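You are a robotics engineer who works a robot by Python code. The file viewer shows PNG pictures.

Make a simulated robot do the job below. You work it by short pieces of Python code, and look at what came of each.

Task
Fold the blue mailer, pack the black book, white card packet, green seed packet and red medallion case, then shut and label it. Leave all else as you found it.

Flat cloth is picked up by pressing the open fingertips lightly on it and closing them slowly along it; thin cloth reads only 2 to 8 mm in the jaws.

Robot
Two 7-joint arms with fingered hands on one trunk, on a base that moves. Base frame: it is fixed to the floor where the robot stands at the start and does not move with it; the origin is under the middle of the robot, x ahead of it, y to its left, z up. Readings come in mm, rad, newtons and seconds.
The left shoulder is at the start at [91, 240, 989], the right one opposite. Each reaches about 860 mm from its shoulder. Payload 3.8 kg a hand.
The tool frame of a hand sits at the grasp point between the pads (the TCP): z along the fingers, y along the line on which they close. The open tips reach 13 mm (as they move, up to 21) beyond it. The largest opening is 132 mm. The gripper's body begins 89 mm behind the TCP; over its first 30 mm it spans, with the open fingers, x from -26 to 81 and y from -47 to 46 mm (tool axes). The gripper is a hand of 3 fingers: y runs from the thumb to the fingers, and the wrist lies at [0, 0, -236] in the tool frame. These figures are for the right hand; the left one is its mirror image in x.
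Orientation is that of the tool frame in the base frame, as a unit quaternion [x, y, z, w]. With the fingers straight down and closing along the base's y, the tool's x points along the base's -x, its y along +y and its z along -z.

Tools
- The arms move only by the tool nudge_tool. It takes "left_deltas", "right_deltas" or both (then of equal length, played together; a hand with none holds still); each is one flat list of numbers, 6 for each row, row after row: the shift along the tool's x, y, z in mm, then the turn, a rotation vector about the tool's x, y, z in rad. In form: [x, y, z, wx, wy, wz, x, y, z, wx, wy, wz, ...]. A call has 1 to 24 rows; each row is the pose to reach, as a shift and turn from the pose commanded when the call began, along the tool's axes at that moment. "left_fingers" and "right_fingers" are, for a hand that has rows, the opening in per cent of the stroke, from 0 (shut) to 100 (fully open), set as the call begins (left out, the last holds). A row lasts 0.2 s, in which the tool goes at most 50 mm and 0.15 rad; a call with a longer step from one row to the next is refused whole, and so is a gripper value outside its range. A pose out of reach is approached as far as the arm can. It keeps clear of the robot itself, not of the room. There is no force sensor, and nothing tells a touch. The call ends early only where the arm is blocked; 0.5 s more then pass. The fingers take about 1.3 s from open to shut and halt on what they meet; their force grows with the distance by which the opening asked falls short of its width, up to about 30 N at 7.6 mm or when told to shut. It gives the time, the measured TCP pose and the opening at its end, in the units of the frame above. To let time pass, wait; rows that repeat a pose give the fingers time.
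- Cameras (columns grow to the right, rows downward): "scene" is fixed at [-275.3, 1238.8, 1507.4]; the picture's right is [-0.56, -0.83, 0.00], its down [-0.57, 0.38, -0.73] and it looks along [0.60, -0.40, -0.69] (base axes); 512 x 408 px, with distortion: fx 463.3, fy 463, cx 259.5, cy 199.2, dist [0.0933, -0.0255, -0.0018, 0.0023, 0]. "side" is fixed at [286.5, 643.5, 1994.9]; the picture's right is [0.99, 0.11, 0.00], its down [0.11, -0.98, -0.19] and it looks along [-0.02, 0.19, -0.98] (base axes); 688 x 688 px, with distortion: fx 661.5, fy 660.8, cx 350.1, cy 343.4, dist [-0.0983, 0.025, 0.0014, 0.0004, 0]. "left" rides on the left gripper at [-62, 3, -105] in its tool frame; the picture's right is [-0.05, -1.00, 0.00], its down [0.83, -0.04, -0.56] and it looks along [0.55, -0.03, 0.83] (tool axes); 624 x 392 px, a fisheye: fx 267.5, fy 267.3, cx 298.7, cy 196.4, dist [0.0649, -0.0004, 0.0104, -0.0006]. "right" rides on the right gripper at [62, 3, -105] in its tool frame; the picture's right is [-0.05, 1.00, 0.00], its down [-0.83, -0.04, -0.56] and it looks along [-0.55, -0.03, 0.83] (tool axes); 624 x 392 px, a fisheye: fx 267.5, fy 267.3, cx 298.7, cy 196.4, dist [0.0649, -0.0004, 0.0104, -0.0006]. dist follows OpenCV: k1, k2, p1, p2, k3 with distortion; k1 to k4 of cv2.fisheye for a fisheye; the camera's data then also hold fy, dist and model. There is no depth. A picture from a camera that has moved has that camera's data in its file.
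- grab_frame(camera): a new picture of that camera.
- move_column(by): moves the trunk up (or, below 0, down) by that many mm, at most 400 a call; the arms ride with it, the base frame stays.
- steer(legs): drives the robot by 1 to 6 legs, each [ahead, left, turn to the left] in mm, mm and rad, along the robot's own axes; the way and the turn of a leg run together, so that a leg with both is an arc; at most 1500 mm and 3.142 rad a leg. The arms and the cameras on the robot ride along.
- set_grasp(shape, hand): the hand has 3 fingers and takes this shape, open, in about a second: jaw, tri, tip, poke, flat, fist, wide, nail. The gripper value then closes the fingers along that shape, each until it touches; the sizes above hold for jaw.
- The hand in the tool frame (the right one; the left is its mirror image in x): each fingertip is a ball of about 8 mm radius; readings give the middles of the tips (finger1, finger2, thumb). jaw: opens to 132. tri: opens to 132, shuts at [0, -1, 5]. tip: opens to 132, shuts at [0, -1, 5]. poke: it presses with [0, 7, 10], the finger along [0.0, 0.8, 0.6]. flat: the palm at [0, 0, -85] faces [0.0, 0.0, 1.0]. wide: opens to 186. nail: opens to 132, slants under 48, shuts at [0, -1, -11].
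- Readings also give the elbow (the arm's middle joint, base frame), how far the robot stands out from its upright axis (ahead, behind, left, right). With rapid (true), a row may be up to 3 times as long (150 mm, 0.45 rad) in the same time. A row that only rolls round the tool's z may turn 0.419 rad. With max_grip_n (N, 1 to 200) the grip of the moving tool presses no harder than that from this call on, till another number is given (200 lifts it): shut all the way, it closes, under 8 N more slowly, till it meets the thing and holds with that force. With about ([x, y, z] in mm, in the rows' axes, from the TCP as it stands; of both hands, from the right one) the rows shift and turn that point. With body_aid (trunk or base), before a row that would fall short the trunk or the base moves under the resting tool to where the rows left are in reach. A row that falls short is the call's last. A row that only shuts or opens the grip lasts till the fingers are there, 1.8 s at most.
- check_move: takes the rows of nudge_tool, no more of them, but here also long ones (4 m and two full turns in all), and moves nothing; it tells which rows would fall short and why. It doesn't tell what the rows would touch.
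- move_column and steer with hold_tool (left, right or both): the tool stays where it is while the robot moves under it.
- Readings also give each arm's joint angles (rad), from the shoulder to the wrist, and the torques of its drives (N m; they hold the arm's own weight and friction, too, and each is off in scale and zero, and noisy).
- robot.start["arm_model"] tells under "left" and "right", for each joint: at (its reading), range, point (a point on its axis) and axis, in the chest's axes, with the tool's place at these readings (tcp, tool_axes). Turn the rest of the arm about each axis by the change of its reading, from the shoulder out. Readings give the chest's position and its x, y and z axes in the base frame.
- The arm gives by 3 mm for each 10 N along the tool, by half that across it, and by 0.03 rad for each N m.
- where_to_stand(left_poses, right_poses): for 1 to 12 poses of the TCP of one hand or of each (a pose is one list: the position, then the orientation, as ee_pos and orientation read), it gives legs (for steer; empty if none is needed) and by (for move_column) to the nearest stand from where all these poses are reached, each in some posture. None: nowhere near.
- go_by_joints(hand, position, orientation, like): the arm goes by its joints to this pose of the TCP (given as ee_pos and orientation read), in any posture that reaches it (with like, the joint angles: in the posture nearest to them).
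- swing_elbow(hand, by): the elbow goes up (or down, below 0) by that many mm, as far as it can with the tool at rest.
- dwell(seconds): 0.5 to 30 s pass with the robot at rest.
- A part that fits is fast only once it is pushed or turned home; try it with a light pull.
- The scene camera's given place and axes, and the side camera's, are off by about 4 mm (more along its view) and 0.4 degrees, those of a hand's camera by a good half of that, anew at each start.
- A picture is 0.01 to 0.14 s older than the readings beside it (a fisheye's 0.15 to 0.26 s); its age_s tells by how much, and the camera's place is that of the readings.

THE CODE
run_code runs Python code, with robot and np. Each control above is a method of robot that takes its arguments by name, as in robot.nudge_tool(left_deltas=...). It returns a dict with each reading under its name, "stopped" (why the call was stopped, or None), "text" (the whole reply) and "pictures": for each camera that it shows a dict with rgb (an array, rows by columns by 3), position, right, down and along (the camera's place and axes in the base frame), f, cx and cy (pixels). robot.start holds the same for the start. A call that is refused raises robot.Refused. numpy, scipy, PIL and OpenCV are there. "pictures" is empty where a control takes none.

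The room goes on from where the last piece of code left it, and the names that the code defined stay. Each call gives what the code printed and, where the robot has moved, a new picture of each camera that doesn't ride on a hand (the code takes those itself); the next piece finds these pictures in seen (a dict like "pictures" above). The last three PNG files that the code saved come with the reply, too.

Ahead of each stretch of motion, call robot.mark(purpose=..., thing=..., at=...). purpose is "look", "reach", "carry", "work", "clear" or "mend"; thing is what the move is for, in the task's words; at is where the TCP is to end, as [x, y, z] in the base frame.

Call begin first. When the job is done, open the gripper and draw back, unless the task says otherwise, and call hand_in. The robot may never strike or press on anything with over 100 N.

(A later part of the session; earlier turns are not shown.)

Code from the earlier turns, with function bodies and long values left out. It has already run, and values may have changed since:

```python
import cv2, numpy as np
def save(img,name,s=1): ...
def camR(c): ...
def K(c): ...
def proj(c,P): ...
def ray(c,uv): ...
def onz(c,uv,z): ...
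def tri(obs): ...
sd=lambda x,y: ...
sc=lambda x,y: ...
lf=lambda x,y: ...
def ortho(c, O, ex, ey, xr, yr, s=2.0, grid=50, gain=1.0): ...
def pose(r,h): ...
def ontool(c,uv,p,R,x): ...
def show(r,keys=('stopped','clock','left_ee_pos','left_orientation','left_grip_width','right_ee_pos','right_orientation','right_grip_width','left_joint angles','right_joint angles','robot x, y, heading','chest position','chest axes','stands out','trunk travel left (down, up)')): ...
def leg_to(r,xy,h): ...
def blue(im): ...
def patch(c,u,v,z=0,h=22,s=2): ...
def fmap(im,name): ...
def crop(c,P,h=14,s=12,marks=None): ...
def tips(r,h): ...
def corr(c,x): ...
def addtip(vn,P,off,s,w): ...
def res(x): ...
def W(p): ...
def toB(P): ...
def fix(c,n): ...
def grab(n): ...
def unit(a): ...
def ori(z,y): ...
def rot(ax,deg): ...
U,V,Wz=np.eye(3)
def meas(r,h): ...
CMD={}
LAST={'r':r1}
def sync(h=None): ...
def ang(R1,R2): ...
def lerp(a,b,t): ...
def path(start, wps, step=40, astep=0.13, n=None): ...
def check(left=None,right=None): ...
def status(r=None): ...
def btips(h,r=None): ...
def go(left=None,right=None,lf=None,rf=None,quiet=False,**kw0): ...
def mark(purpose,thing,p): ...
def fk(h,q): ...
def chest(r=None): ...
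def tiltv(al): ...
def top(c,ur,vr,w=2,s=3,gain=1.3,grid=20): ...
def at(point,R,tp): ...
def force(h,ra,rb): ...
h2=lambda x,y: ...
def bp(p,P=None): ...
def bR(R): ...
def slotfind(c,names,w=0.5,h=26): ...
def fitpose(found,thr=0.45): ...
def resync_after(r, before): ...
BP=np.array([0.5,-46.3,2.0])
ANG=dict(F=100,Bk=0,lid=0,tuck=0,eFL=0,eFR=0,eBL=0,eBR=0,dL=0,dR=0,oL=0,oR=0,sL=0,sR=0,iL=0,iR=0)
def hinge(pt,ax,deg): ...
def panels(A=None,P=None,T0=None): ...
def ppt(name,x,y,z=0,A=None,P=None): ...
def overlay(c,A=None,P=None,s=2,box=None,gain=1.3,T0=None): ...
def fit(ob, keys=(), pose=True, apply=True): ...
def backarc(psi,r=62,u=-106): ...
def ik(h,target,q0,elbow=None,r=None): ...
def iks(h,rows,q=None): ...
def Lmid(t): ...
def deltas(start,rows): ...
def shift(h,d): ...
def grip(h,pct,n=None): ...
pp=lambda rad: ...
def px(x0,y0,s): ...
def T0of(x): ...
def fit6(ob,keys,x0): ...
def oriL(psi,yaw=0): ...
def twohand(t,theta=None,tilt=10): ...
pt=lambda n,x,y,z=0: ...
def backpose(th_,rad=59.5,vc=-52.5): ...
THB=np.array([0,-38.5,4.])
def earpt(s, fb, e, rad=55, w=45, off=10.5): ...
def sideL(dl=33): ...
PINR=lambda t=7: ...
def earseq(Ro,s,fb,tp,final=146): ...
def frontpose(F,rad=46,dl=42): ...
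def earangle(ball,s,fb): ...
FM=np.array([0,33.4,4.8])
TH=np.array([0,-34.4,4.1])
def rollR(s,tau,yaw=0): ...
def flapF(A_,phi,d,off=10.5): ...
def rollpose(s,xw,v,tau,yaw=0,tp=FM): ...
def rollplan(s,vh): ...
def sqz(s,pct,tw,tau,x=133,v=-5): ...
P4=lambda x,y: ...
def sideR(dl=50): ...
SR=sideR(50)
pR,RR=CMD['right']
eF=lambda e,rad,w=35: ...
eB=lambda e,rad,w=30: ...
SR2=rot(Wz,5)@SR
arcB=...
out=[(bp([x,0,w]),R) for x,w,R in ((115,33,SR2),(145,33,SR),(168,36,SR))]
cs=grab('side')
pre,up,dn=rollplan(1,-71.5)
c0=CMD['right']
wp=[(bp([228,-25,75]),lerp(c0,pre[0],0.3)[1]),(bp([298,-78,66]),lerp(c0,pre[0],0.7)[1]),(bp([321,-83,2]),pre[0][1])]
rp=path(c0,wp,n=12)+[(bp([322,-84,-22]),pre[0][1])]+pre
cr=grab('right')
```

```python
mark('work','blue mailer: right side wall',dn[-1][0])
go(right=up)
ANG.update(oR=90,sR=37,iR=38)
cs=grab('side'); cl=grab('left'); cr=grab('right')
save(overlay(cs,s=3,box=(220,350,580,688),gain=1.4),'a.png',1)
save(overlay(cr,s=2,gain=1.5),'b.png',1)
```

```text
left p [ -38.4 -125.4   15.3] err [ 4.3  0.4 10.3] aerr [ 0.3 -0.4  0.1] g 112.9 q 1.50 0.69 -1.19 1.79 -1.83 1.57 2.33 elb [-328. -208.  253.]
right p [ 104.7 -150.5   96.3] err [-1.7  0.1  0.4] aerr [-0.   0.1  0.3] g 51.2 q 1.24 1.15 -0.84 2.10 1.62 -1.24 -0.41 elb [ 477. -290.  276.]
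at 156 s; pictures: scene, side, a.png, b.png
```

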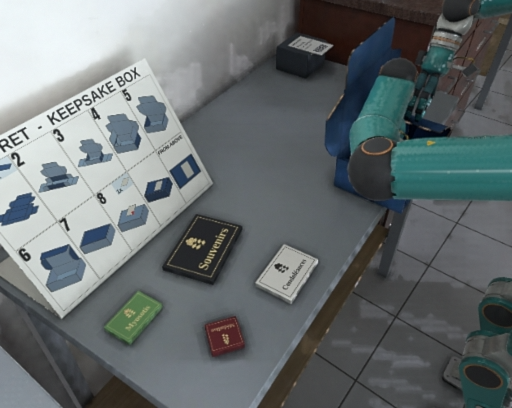

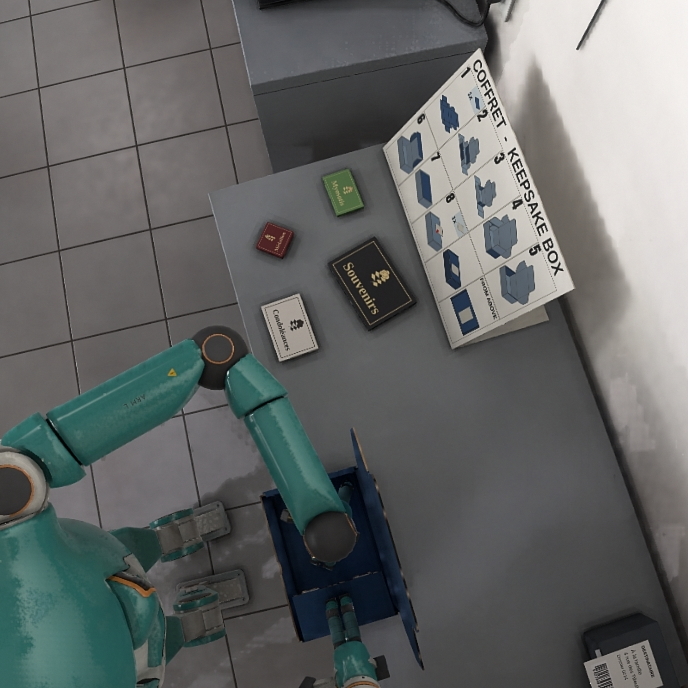

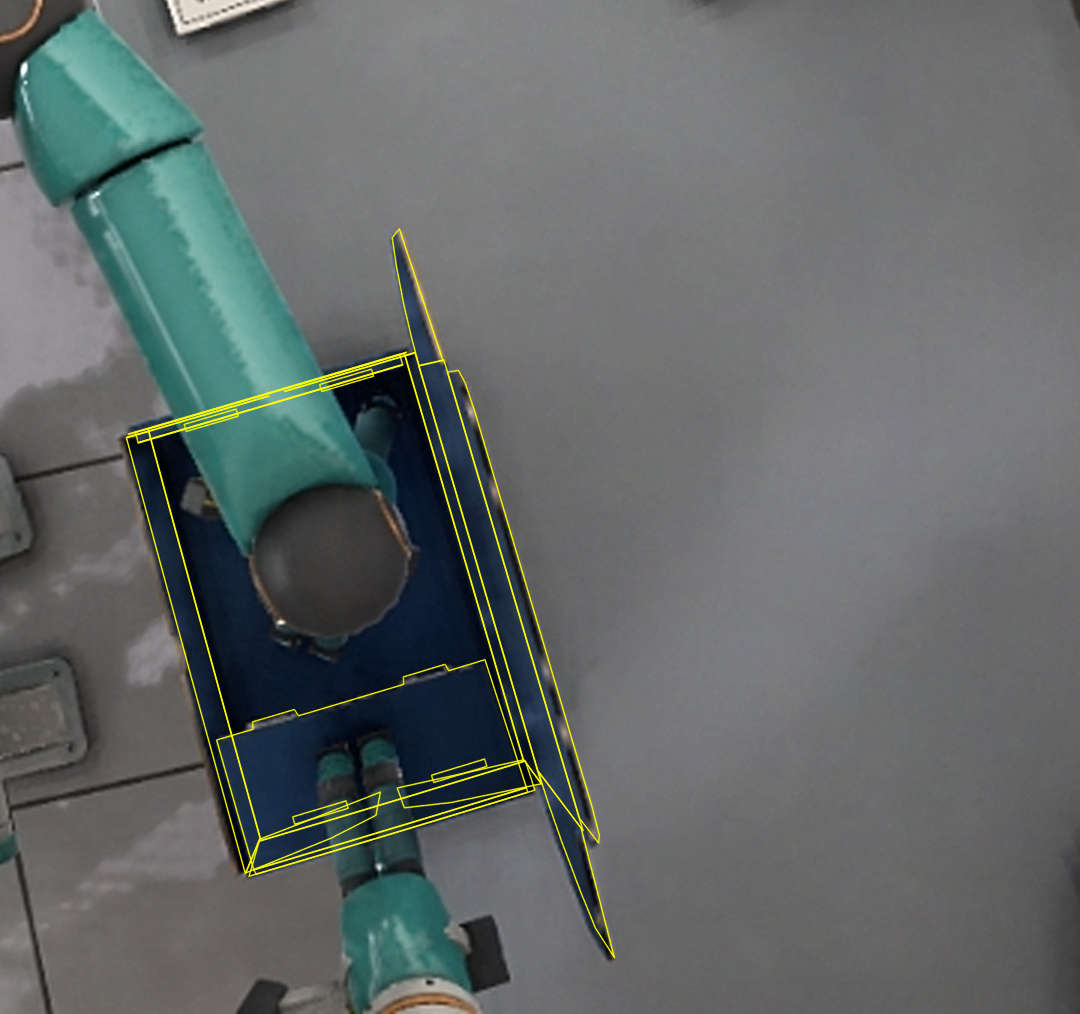

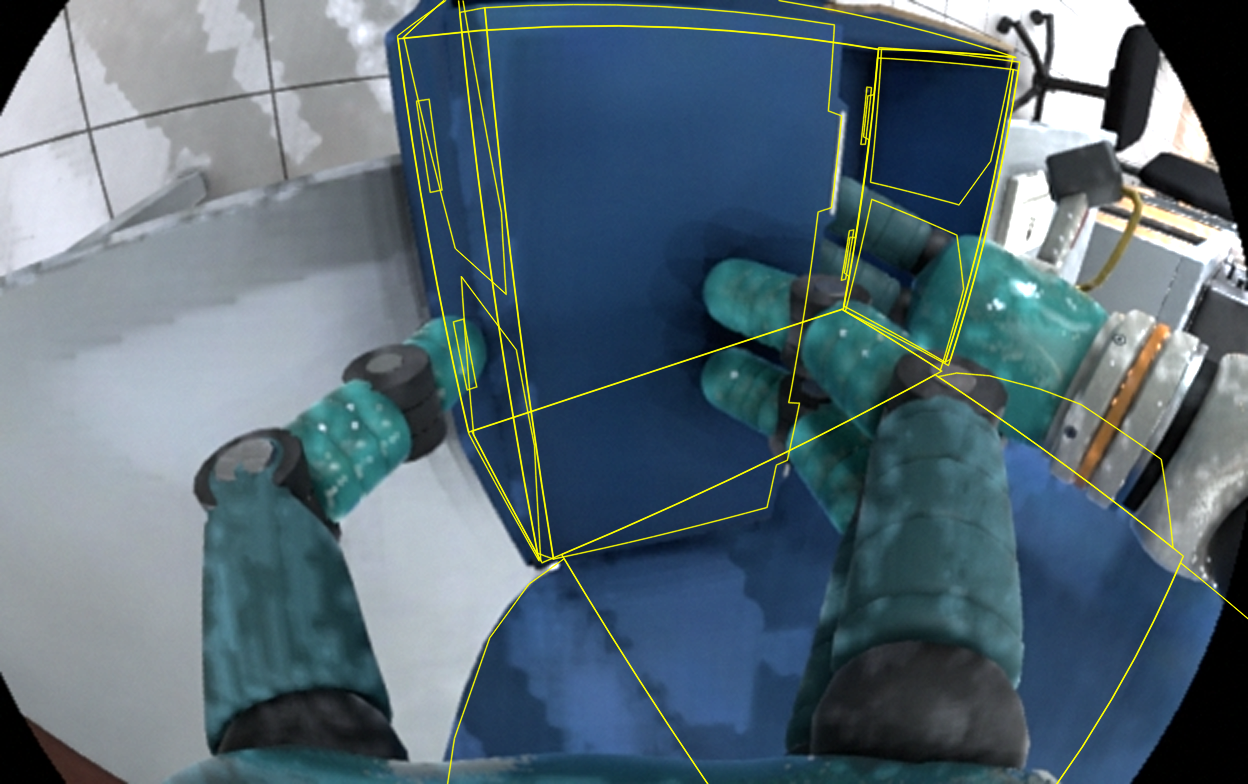

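```python
go(right=dn,quiet=True); print(btips('right'))
r=go(right=[sqz(1,27,31,3)],rf=24,max_grip_n=30,quiet=True); print(r['right_grip_width'],btips('right'))
r=go(right=[sqz(1,16,26,1),sqz(1,8,26,0,x=134),sqz(1,7,28,0,x=135.5)],rf=0,quiet=True); print(r['right_grip_width'],btips('right'))
r=grip('right',0,30); status(); print(btips('right'))
ANG.update(oR=90,sR=90,iR=90,eFR=90,eBR=90)
cs=grab('side'); cl=grab('left'); cr=grab('right')
save(overlay(cs,s=3,box=(220,350,580,688),gain=1.6),'a.png',1)
im=np.clip(cr['rgb'].astype(float)*2.2,0,255).astype(np.uint8)[0:392,200:420]; save(im,'b.png',3)
im=np.clip(cl['rgb'].astype(float)*2.2,0,255).astype(np.uint8); save(im,'c.png',2)
```

```text
[[  65.3 -160.4   42.7]
 [  65.8 -136.7   43.3]
 [ 133.5 -149.6   37.7]]
42.9 [[  75.7 -162.2   35.1]
 [  75.6 -137.8   35. ]
 [ 132.7 -150.8   33.9]]
27.8 [[  94.5 -161.7   27.4]
 [  94.7 -137.5   27.6]
 [ 132.7 -150.    31. ]]
grip right None 25.1 [[11.6, 22.4, 5.3], [-11.6, 21.7, 5.4], [0.1, -14.7, 1.9]] 160.1
left p [ -38.3 -125.3   15.2] err [ 4.5  0.5 10.2] aerr [ 0.3 -0.3  0.1] g 112.9 q 1.50 0.69 -1.19 1.79 -1.84 1.57 2.34 elb [-327. -209.  256.]
right p [ 117.4 -150.    32.7] err [-4.   0.8  0.6] aerr [-0.   0.4  0.2] g 25.1 q 1.44 0.91 -1.13 2.00 1.36 -1.58 -0.18 elb [ 404. -231.  267.]
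[[  94.9 -161.4   27.5]
 [  95.8 -138.2   27.4]
 [ 132.1 -150.2   30.7]]
at 160 s; pictures: scene, side, a.png, b.png, c.png
```

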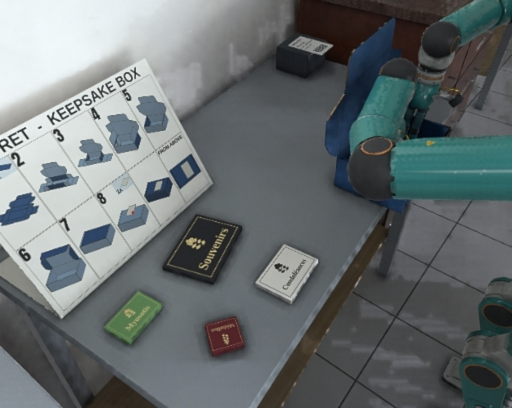

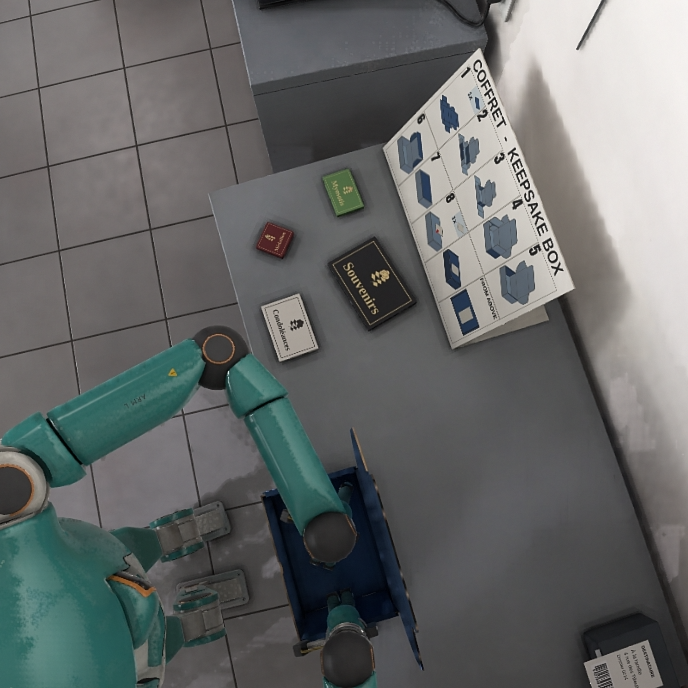

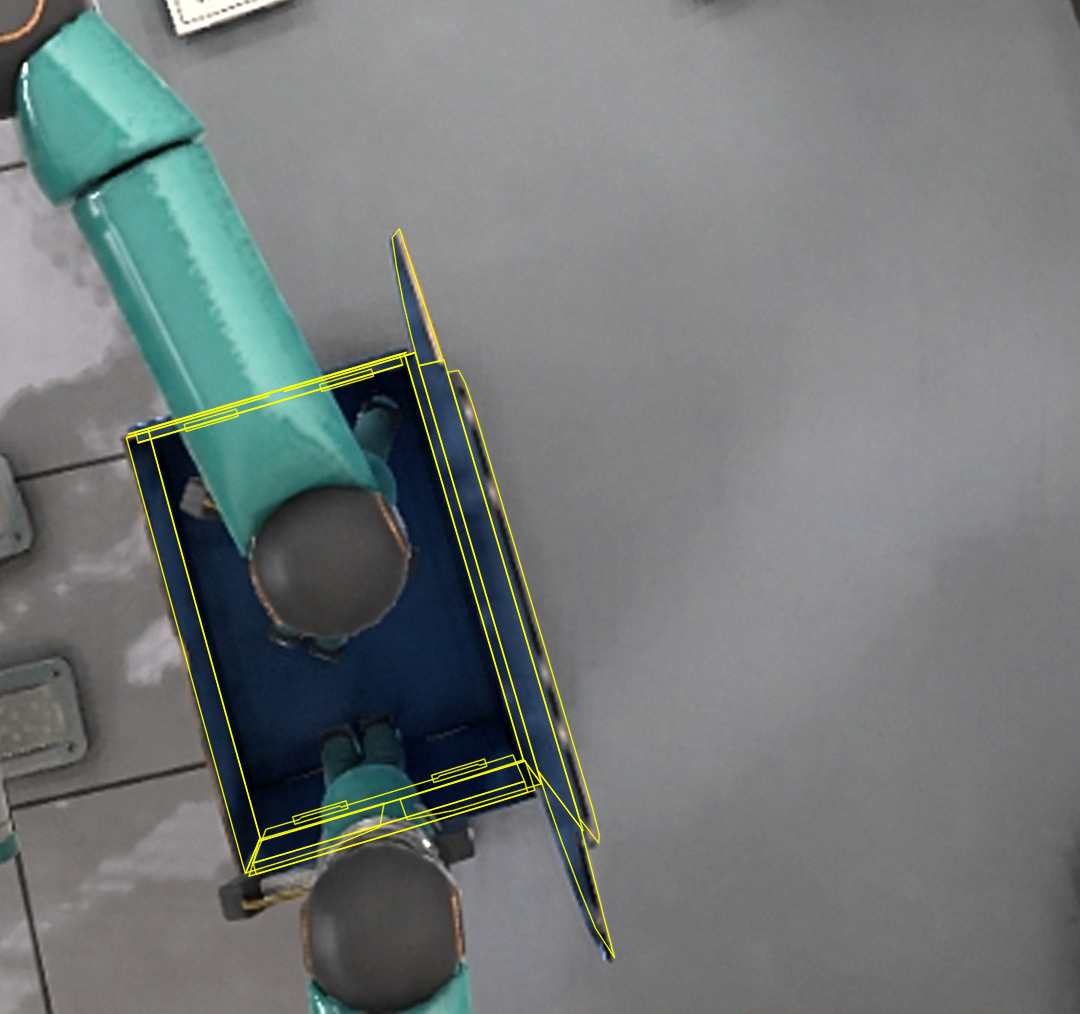

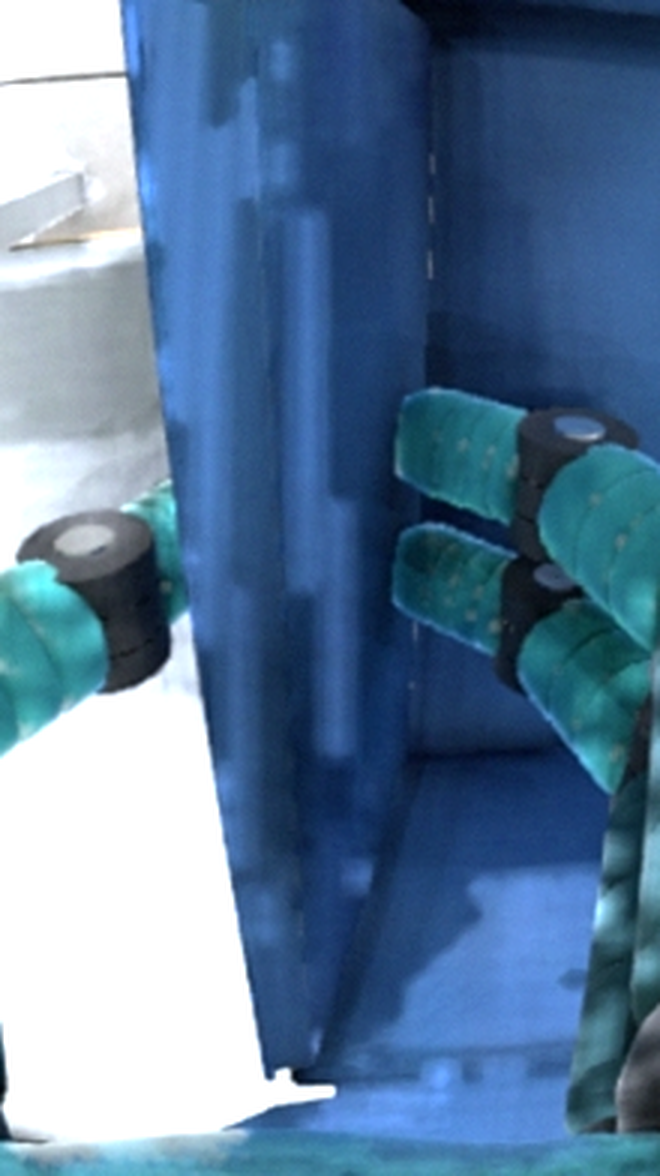

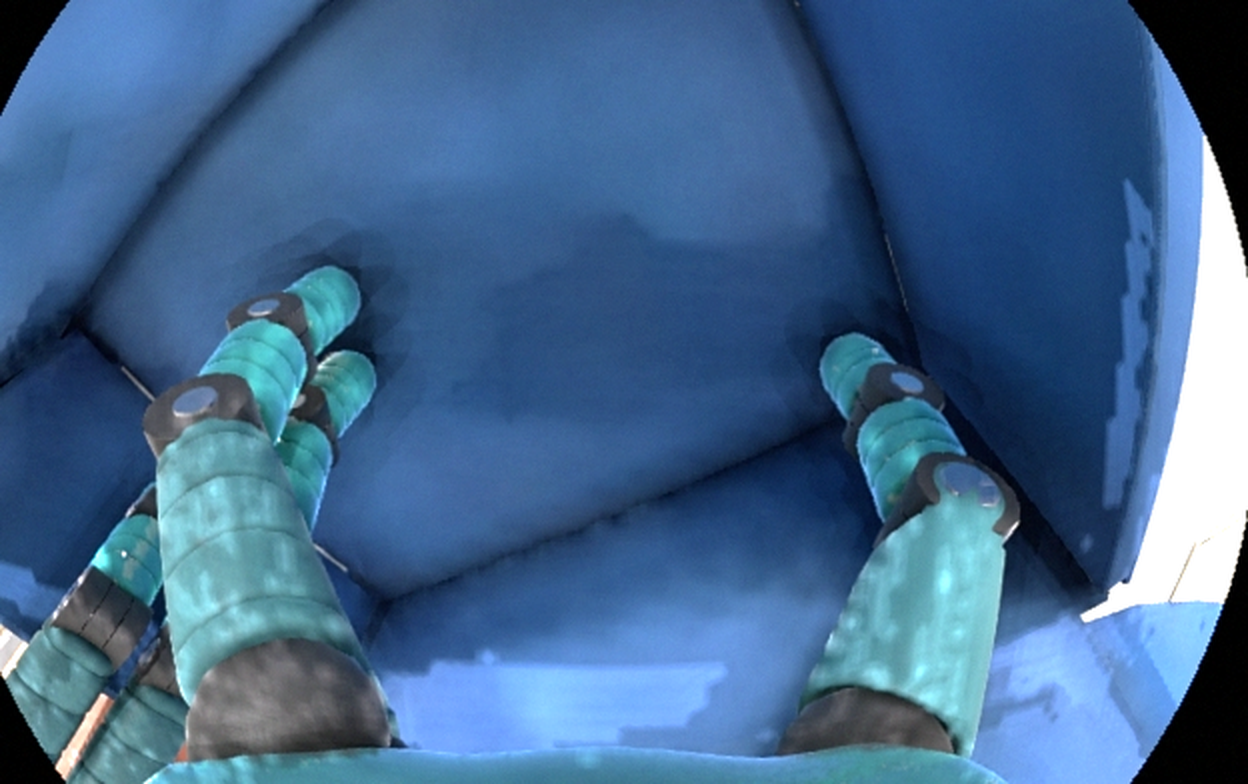

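```python
r0=LAST['r']
p,R=CMD['right']
r=go(right=[(p+[1,0,2],R),(p+[2,0,4],R)]); print(btips('right'), r['right_fingertips'], force('right',r0,r))
cs=grab('side'); cl=grab('left'); cr=grab('right')
im=np.clip(cr['rgb'].astype(float)*2.2,0,255).astype(np.uint8)[0:392,200:420]; save(im,'b.png',3)
im=np.clip(cl['rgb'].astype(float)*2.6,0,255).astype(np.uint8)[100:392,0:260]; save(im,'c.png',4)
```

```text
left p [ -37.6 -125.3   15.4] err [ 5.1  0.5 10.4] aerr [ 0.2 -0.5  0.2] g 113.1 q 1.50 0.69 -1.19 1.79 -1.83 1.57 2.34 elb [-326. -208.  252.]
right p [ 123.2 -150.4   33.2] err [-0.2  0.4 -2.9] aerr [-0.2  0.   0.2] g 16.9 q 1.44 0.92 -1.13 2.01 1.36 -1.59 -0.19 elb [ 408. -237.  272.]
[[ 110.8 -163.    29.9]
 [ 111.1 -138.    29.9]
 [ 131.8 -151.2   33. ]] [[12.7, 12.3, 3.4], [-12.3, 12.2, 3.3], [0.8, -8.6, 0.2]] [ 7.3  0.1 -5.3]
at 161 s; pictures: scene, side, b.png, c.png
```

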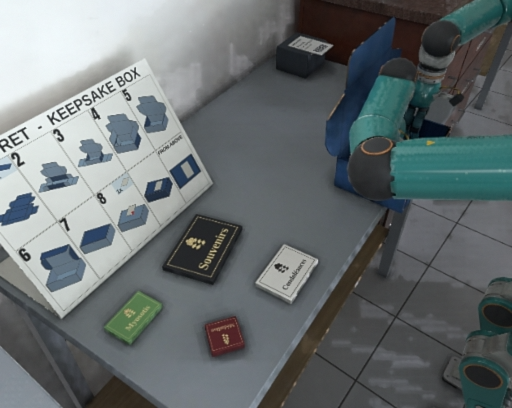

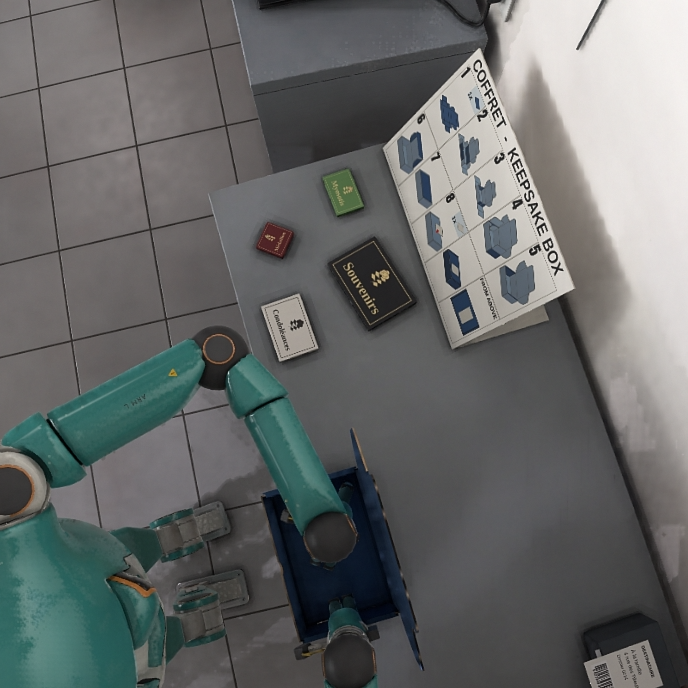

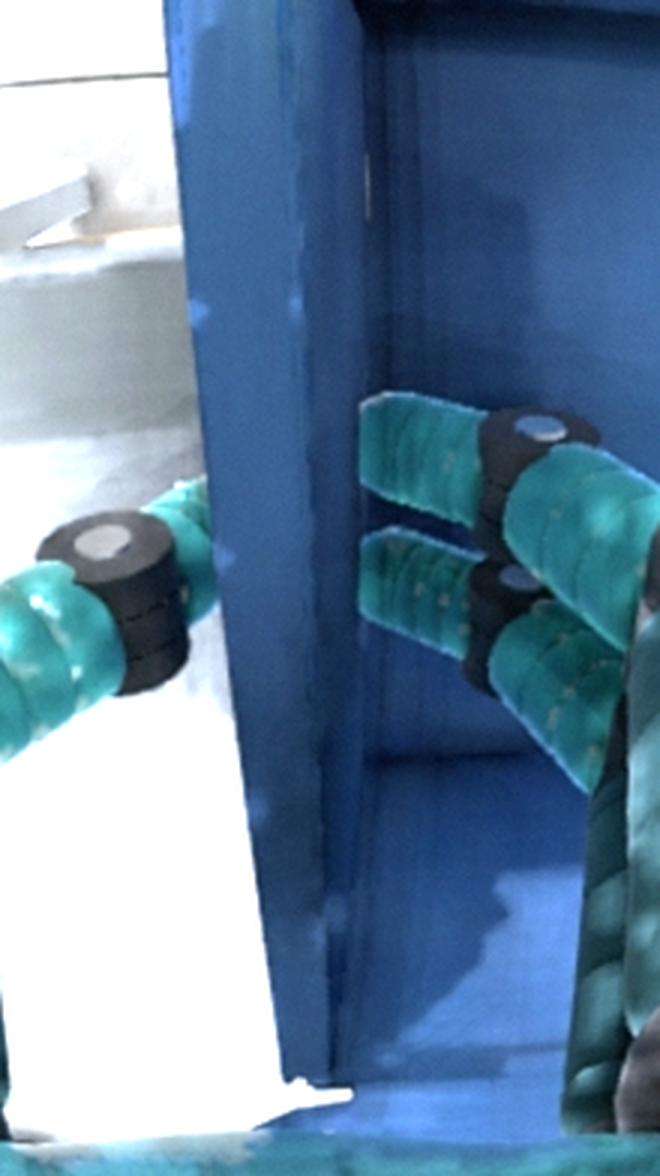

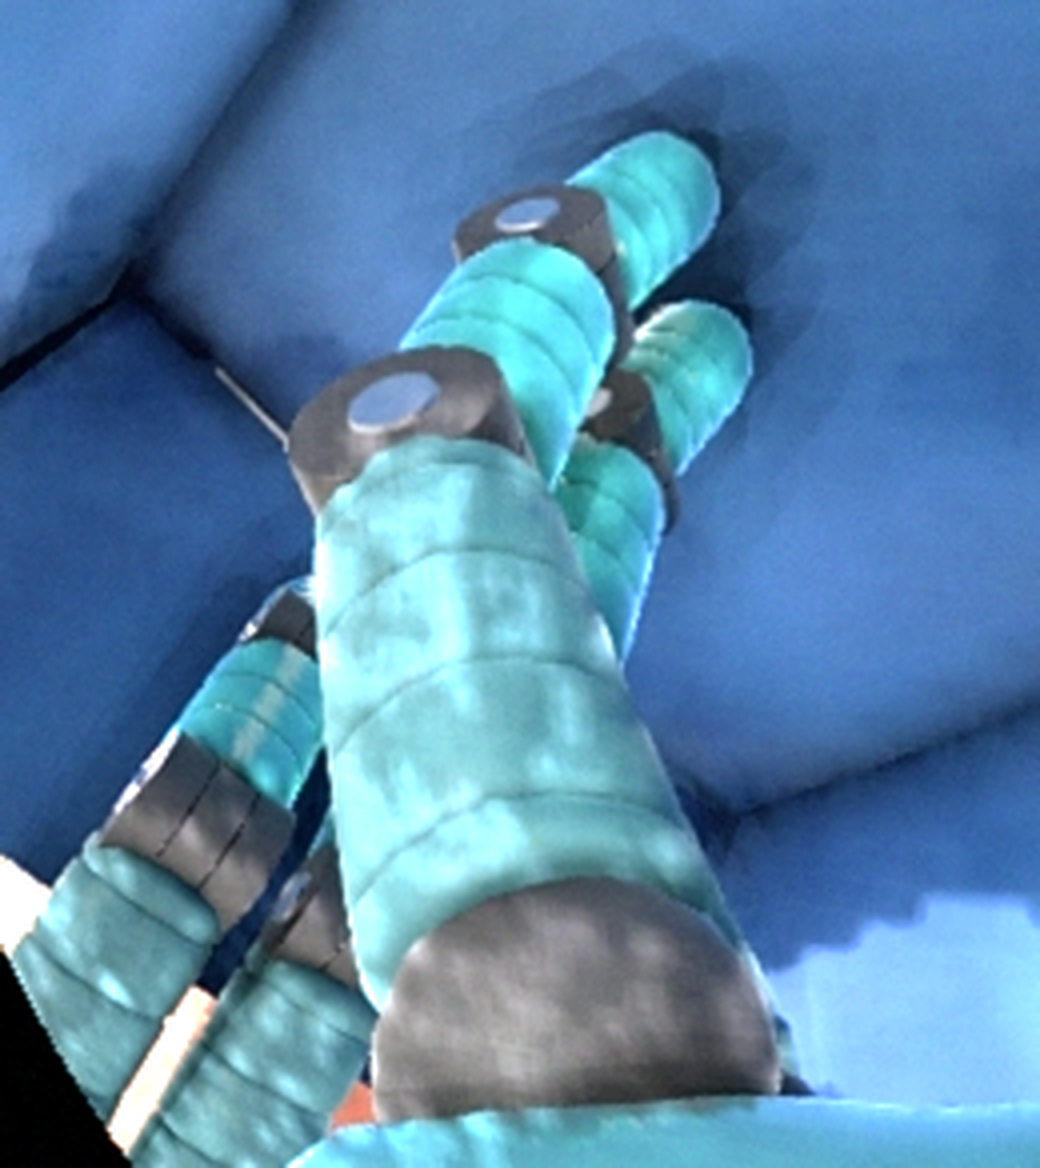

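```python
r0=LAST['r']
p,R=CMD['right']
r=go(right=[(p+[1.5,0,0.5],R),(p+[3,0,1],R)]); print(btips('right'), r['right_fingertips'], force('right',r0,r))
cs=grab('side'); cl=grab('left'); cr=grab('right')
im=np.clip(cr['rgb'].astype(float)*2.2,0,255).astype(np.uint8)[0:392,200:420]; save(im,'b.png',3)
im=np.clip(cl['rgb'].astype(float)*2.6,0,255).astype(np.uint8)[100:392,0:260]; save(im,'c.png',4)
```

```text
left p [ -38.7 -125.4   14.2] err [4.1 0.4 9.2] aerr [ 0.3 -0.7  0.2] g 113.4 q 1.50 0.69 -1.18 1.79 -1.83 1.57 2.33 elb [-326. -207.  255.]
right p [ 124.2 -149.4   33.7] err [-2.2  1.4 -3.4] aerr [-0.1  0.1  0.3] g 12.1 q 1.43 0.93 -1.12 2.02 1.37 -1.58 -0.19 elb [ 412. -237.  270.]
[[ 111.4 -160.8   28.9]
 [ 111.8 -137.8   29.9]
 [ 132.8 -149.1   32.9]] [[11.5, 12.7, 4.8], [-11.5, 12.5, 3.8], [-0.3, -8.6, 0.8]] [-6.2  0.4 -0.9]
at 162 s; pictures: scene, side, b.png, c.png
```

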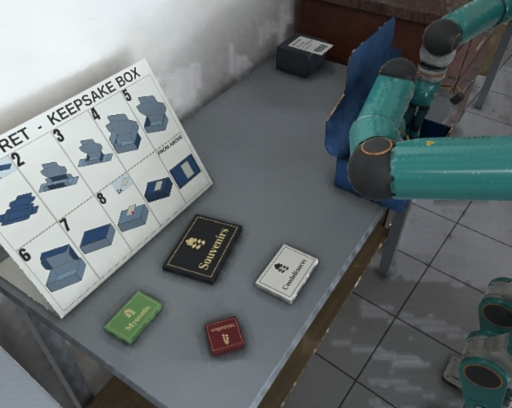

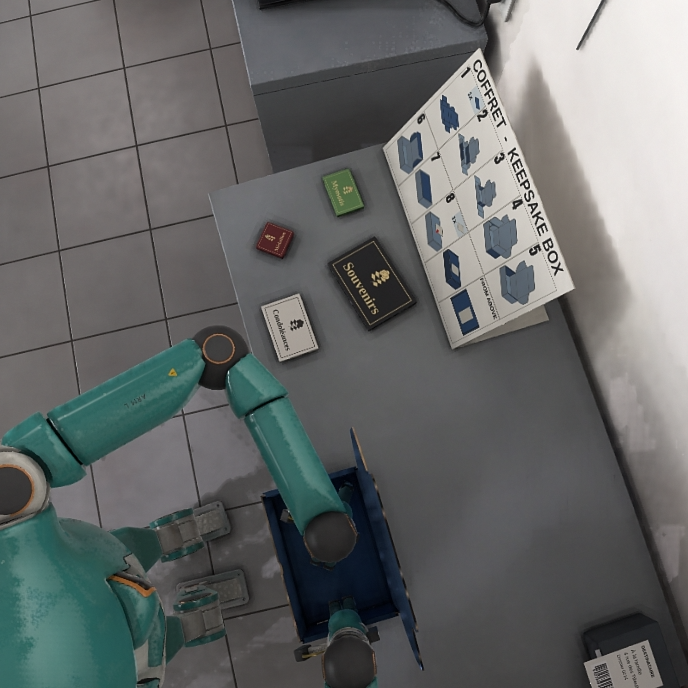

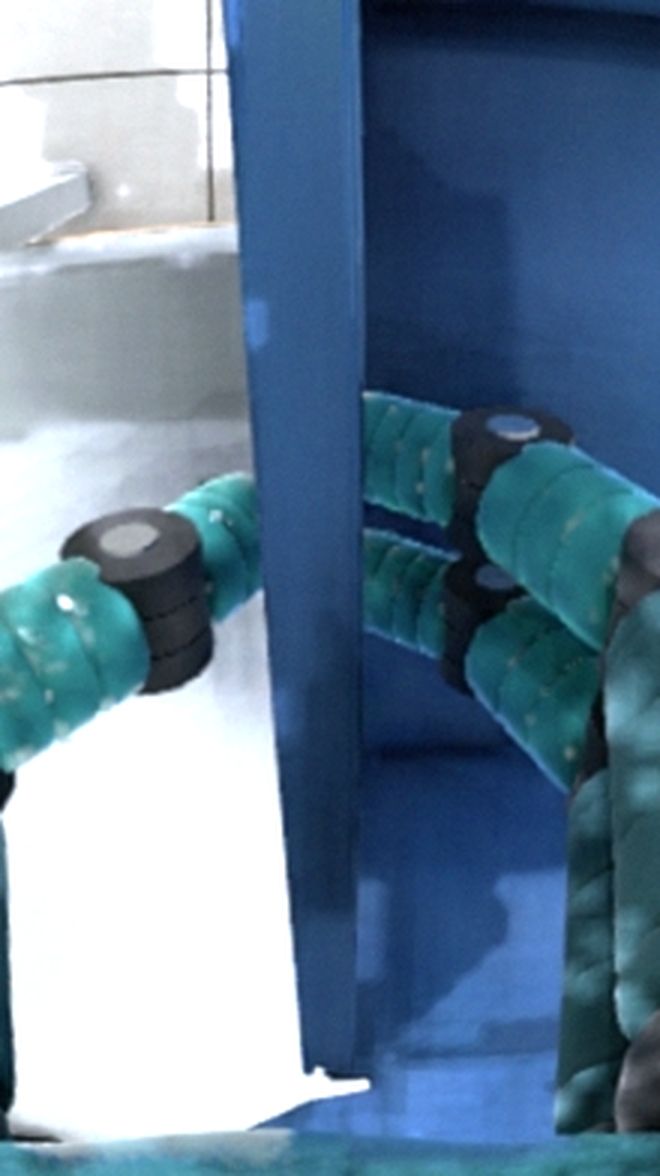

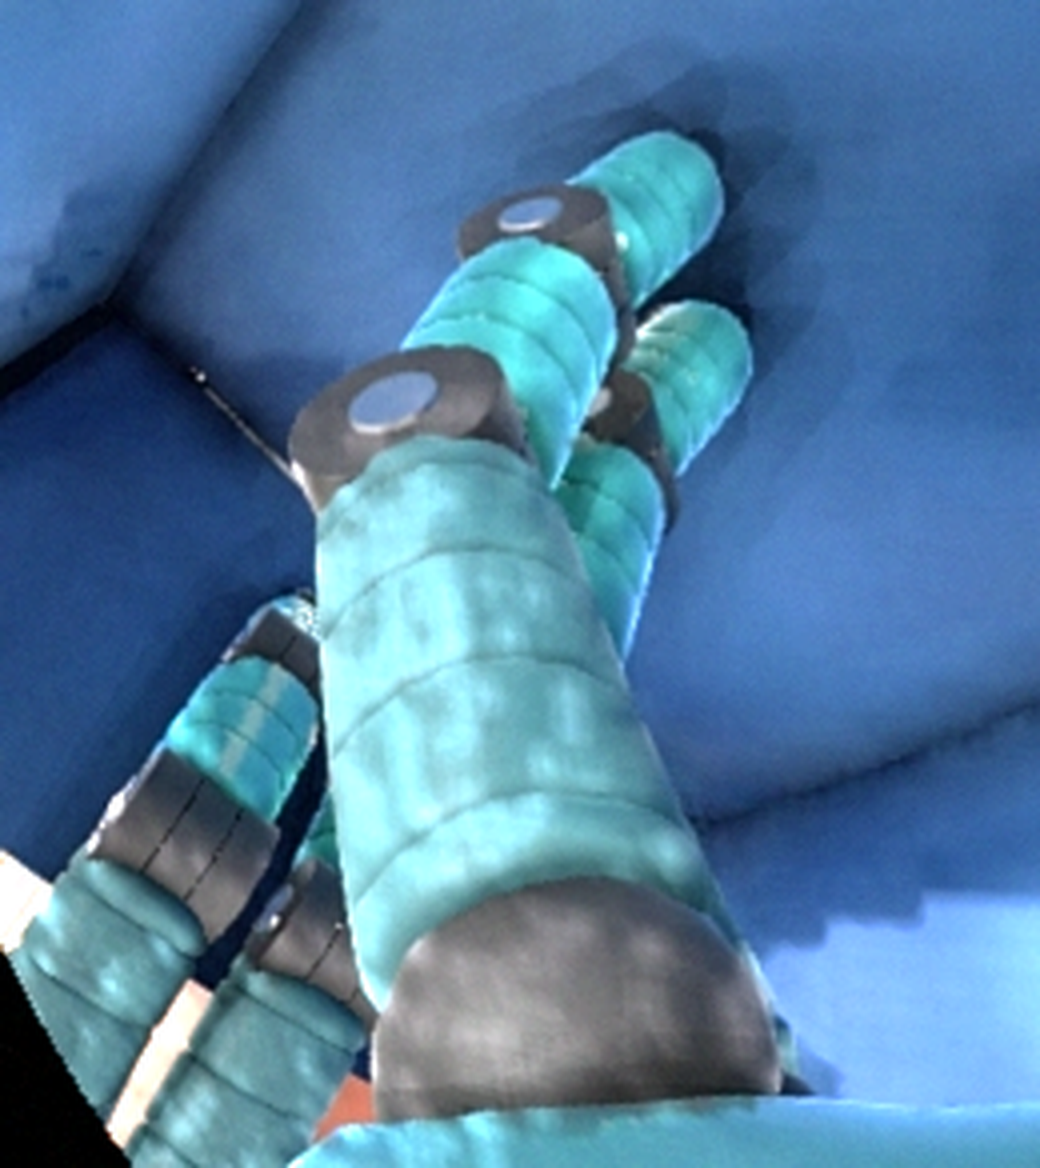

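```python
print(LAST['r']['text'][:2500])
cs=grab('side'); cc=grab('scene')
save(top(cs,(-700,-320),(-170,160),w=11,s=3,gain=1.3,grid=20),'a.png',1)
save(top(cc,(-700,-320),(-170,160),w=11,s=3,gain=1.3,grid=20),'b.png',1)
print(toB(cs['position']),toB(cc['position']))
```

```text
clock: 162.0
left_ee_pos: [265.6, 548.4, 816.2]
left_orientation: [0.994, -0.109, 0.005, 0.004]
left_grip_width: 113.4
left_shape: jaw
left_fingertips: [[-11.6, 65.0, 5.2], [11.9, 65.5, 5.2], [-0.6, -66.1, 3.8]]
left_joint angles: [1.497, 0.691, -1.183, 1.789, -1.831, 1.571, 2.335]
left_joint torques: [6.57, 3.28, 0.05, -0.85, -0.25, 0.43, -0.18]
left_elbow: [78.2, 780.9, 1057.0]
right_ee_pos: [307.1, 389.1, 835.7]
right_orientation: [-0.196, 0.981, 0.001, -0.001]
right_grip_width: 12.1
right_shape: jaw
right_fingertips: [[11.5, 12.7, 4.8], [-11.5, 12.5, 3.8], [-0.3, -8.6, 0.8]]
right_joint angles: [1.433, 0.929, -1.124, 2.016, 1.367, -1.583, -0.194]
right_joint torques: [15.32, 9.3, 7.14, 0.69, 0.01, -1.38, 0.07]
right_elbow: [338.6, 90.1, 1072.4]
right joints allow a turn about the tool's z of: [3.316, -2.793]
trunk travel left (down, up): [-431.0, 51.0]
robot x, y, heading: [-123.1, 334.5, 0.396]
stands out: [498.0, 280.0, 391.0, 469.0]
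chest position: [-108.7, 341.4, 1135.9]
chest axes: [[0.8711, 0.3704, -0.3225], [-0.3914, 0.9202, -0.0002], [0.2967, 0.1263, 0.9466]]
[-117.7  -69.1 1195.1] [-880.8 -357.1  703.1]
at 162 s; pictures: a.png, b.png
```

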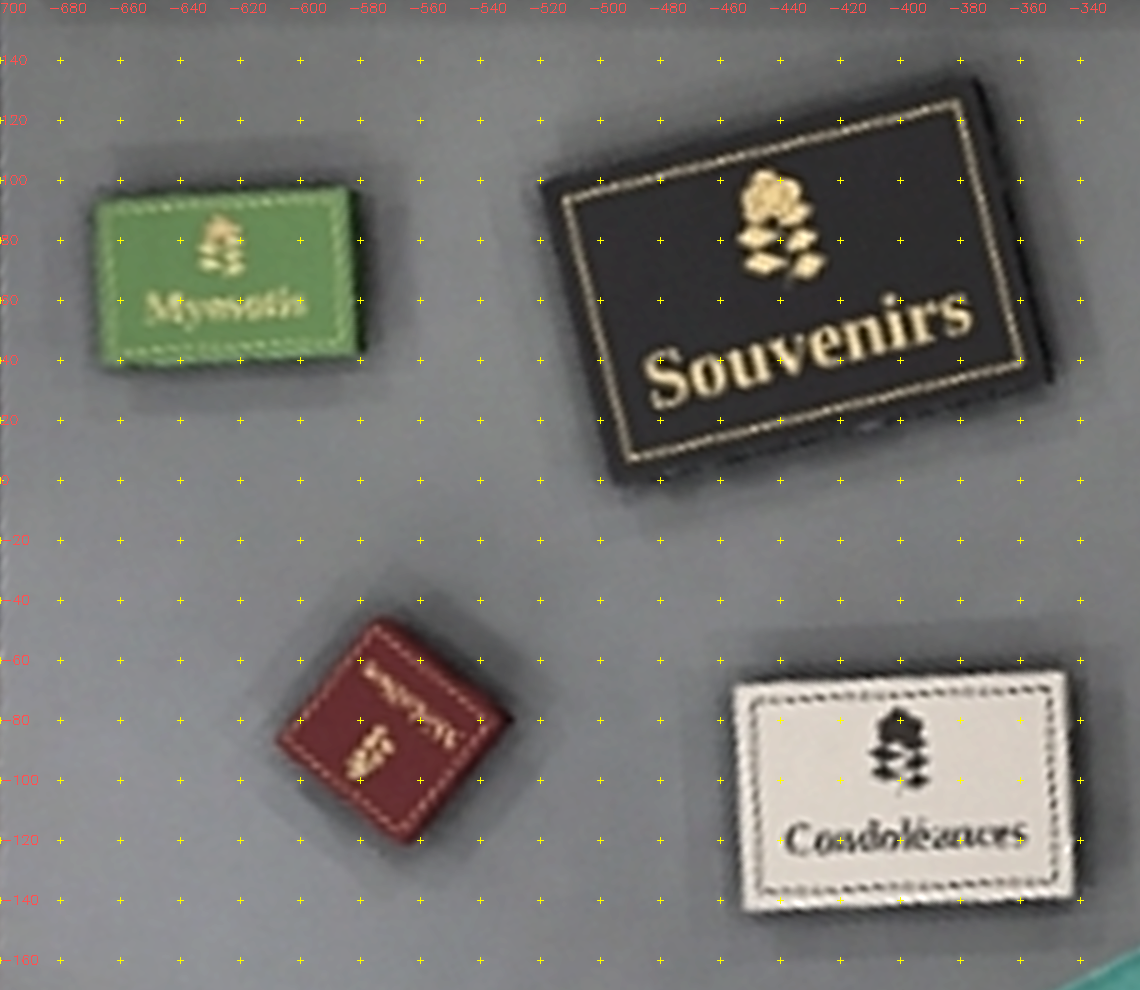

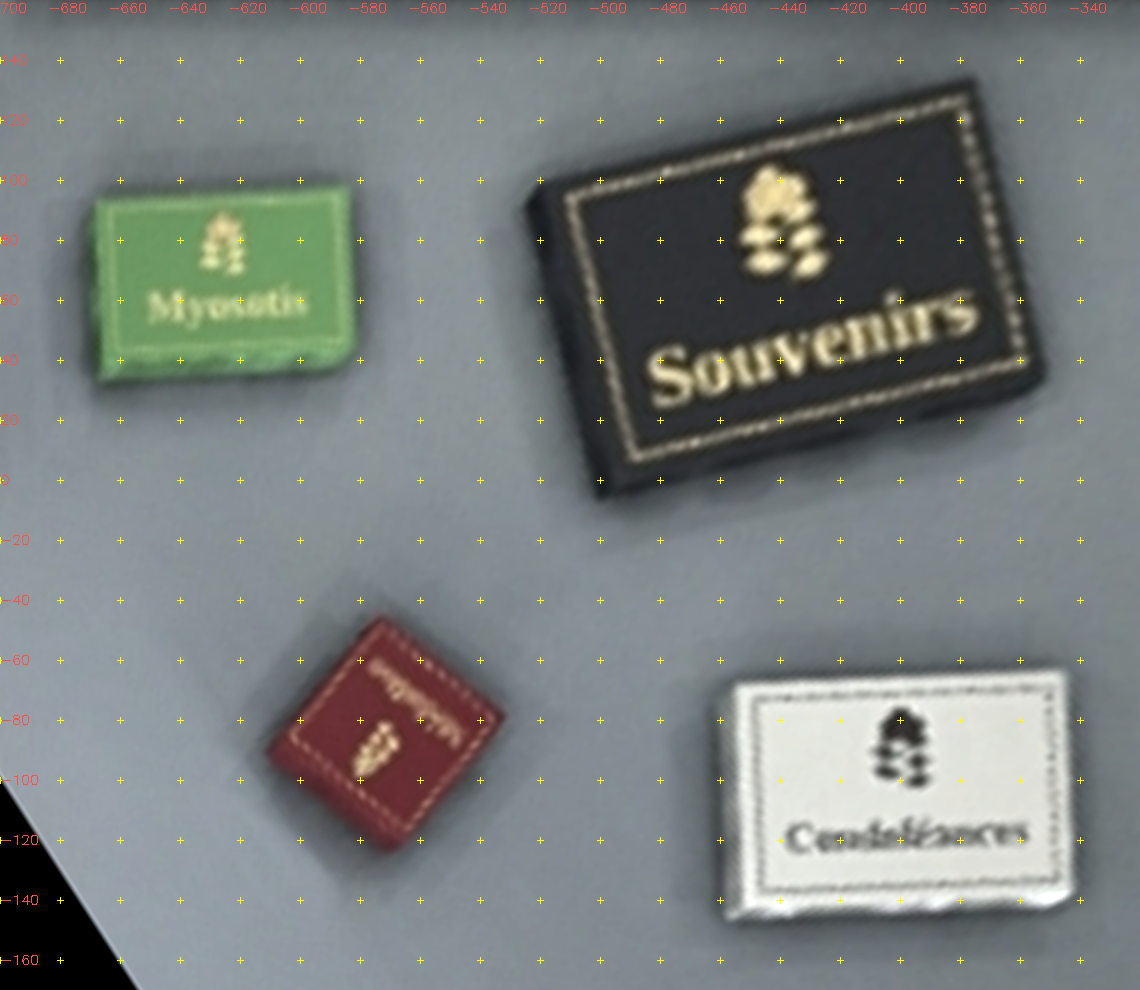

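```python
ITEM={'book':dict(c=(-435,66),yaw=14.1,size=(148,103),top=12.5),'card':dict(c=(-398.6,-103.4),yaw=2.6,size=(111,75.5),top=11.3),
      'seed':dict(c=(-624.6,67.5),yaw=3.1,size=(85,55.5),top=11.7),'medal':dict(c=(-569.7,-83.2),yaw=-39,size=(54.6,54.6),top=12.5)}
pR,RR=CMD['right']; pL,RL=CMD['left']
go(right=[(np.array([122.5,-150,30.5]),RR)],quiet=True)
RB=rot(Wz,ITEM['book']['yaw'])@ori([0,0,-1],[0,-1,0])      # fingers near, thumb far
l1=[(pL+[3,0,22],RL),(pL+[3,0,58],RL),(pL+[0,0,95],RL)]
mark('clear','blue mailer',l1[-1][0])
go(l1,[(np.array([122.5,-150,33.]),RR)]*3,quiet=True)
RR2=rot(Wz,0.7)@RR
r2=[(np.array([122.5,v,w]),lerp((pR,RR),(pR,RR2),t)[1]) for v,w,t in ((-146,35.5,0),(-132,36,.1),(-110,36,.2),(-84,36,.4),(-58,36,.5),(-32,36,.7),(-8,36,.8),(12,35.5,.9),(22,34.5,1),(25,33,1))]
hover=(np.array([-425,-40,125.]),RB)
l2=path(l1[-1],[(np.array([-110,-125,135.]),lerp(l1[-1],hover,0.15)[1]),hover],n=len(r2))
check(l2,r2)
mark('carry','blue mailer',r2[-1][0])
go(l2,r2,lf=96)
r=grip('right',25); print(btips('right'))
cs=grab('side'); cr=grab('right')
BP[:]=[0,30,0]
save(overlay(cs,s=3,box=(320,330,680,688),gain=1.6),'a.png',1)
save(np.clip(cr['rgb']*1.8,0,255).astype(np.uint8),'b.png',2)
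```

```text
every row is in reach
left fingertips at the last pose, as now bent (base frame): [[134.0, 906.0, 921.0], [148.0, 887.0, 921.0], [245.0, 976.0, 923.0]]
right fingertips at the last pose, as now bent (base frame): [[451.0, 466.0, 831.0], [473.0, 475.0, 831.0], [470.0, 452.0, 834.0]]
left p [-422.9  -39.8  124.3] err [ 2.1  0.2 -0.7] aerr [0.1 0.2 0.3] g 125.5 q 1.36 1.40 -0.90 1.44 -1.56 1.63 0.62 elb [-504. -328.  345.]
right p [121.6  24.3  33.5] err [-0.9 -0.7  0.5] aerr [ 0.  -0.4  0.3] g 11.6 q 1.59 0.66 -1.12 1.19 1.37 -1.56 -0.74 elb [ 325. -197.  280.]
grip right None 33.3 [[11.8, 23.9, 5.6], [-12.1, 24.3, 5.4], [0.2, -24.0, 3.9]] 168.3
[[ 99.   11.9  26.6]
 [ 98.5  35.8  26.9]
 [146.8  23.8  28.7]]
at 168 s; pictures: scene, side, a.png, b.png
```

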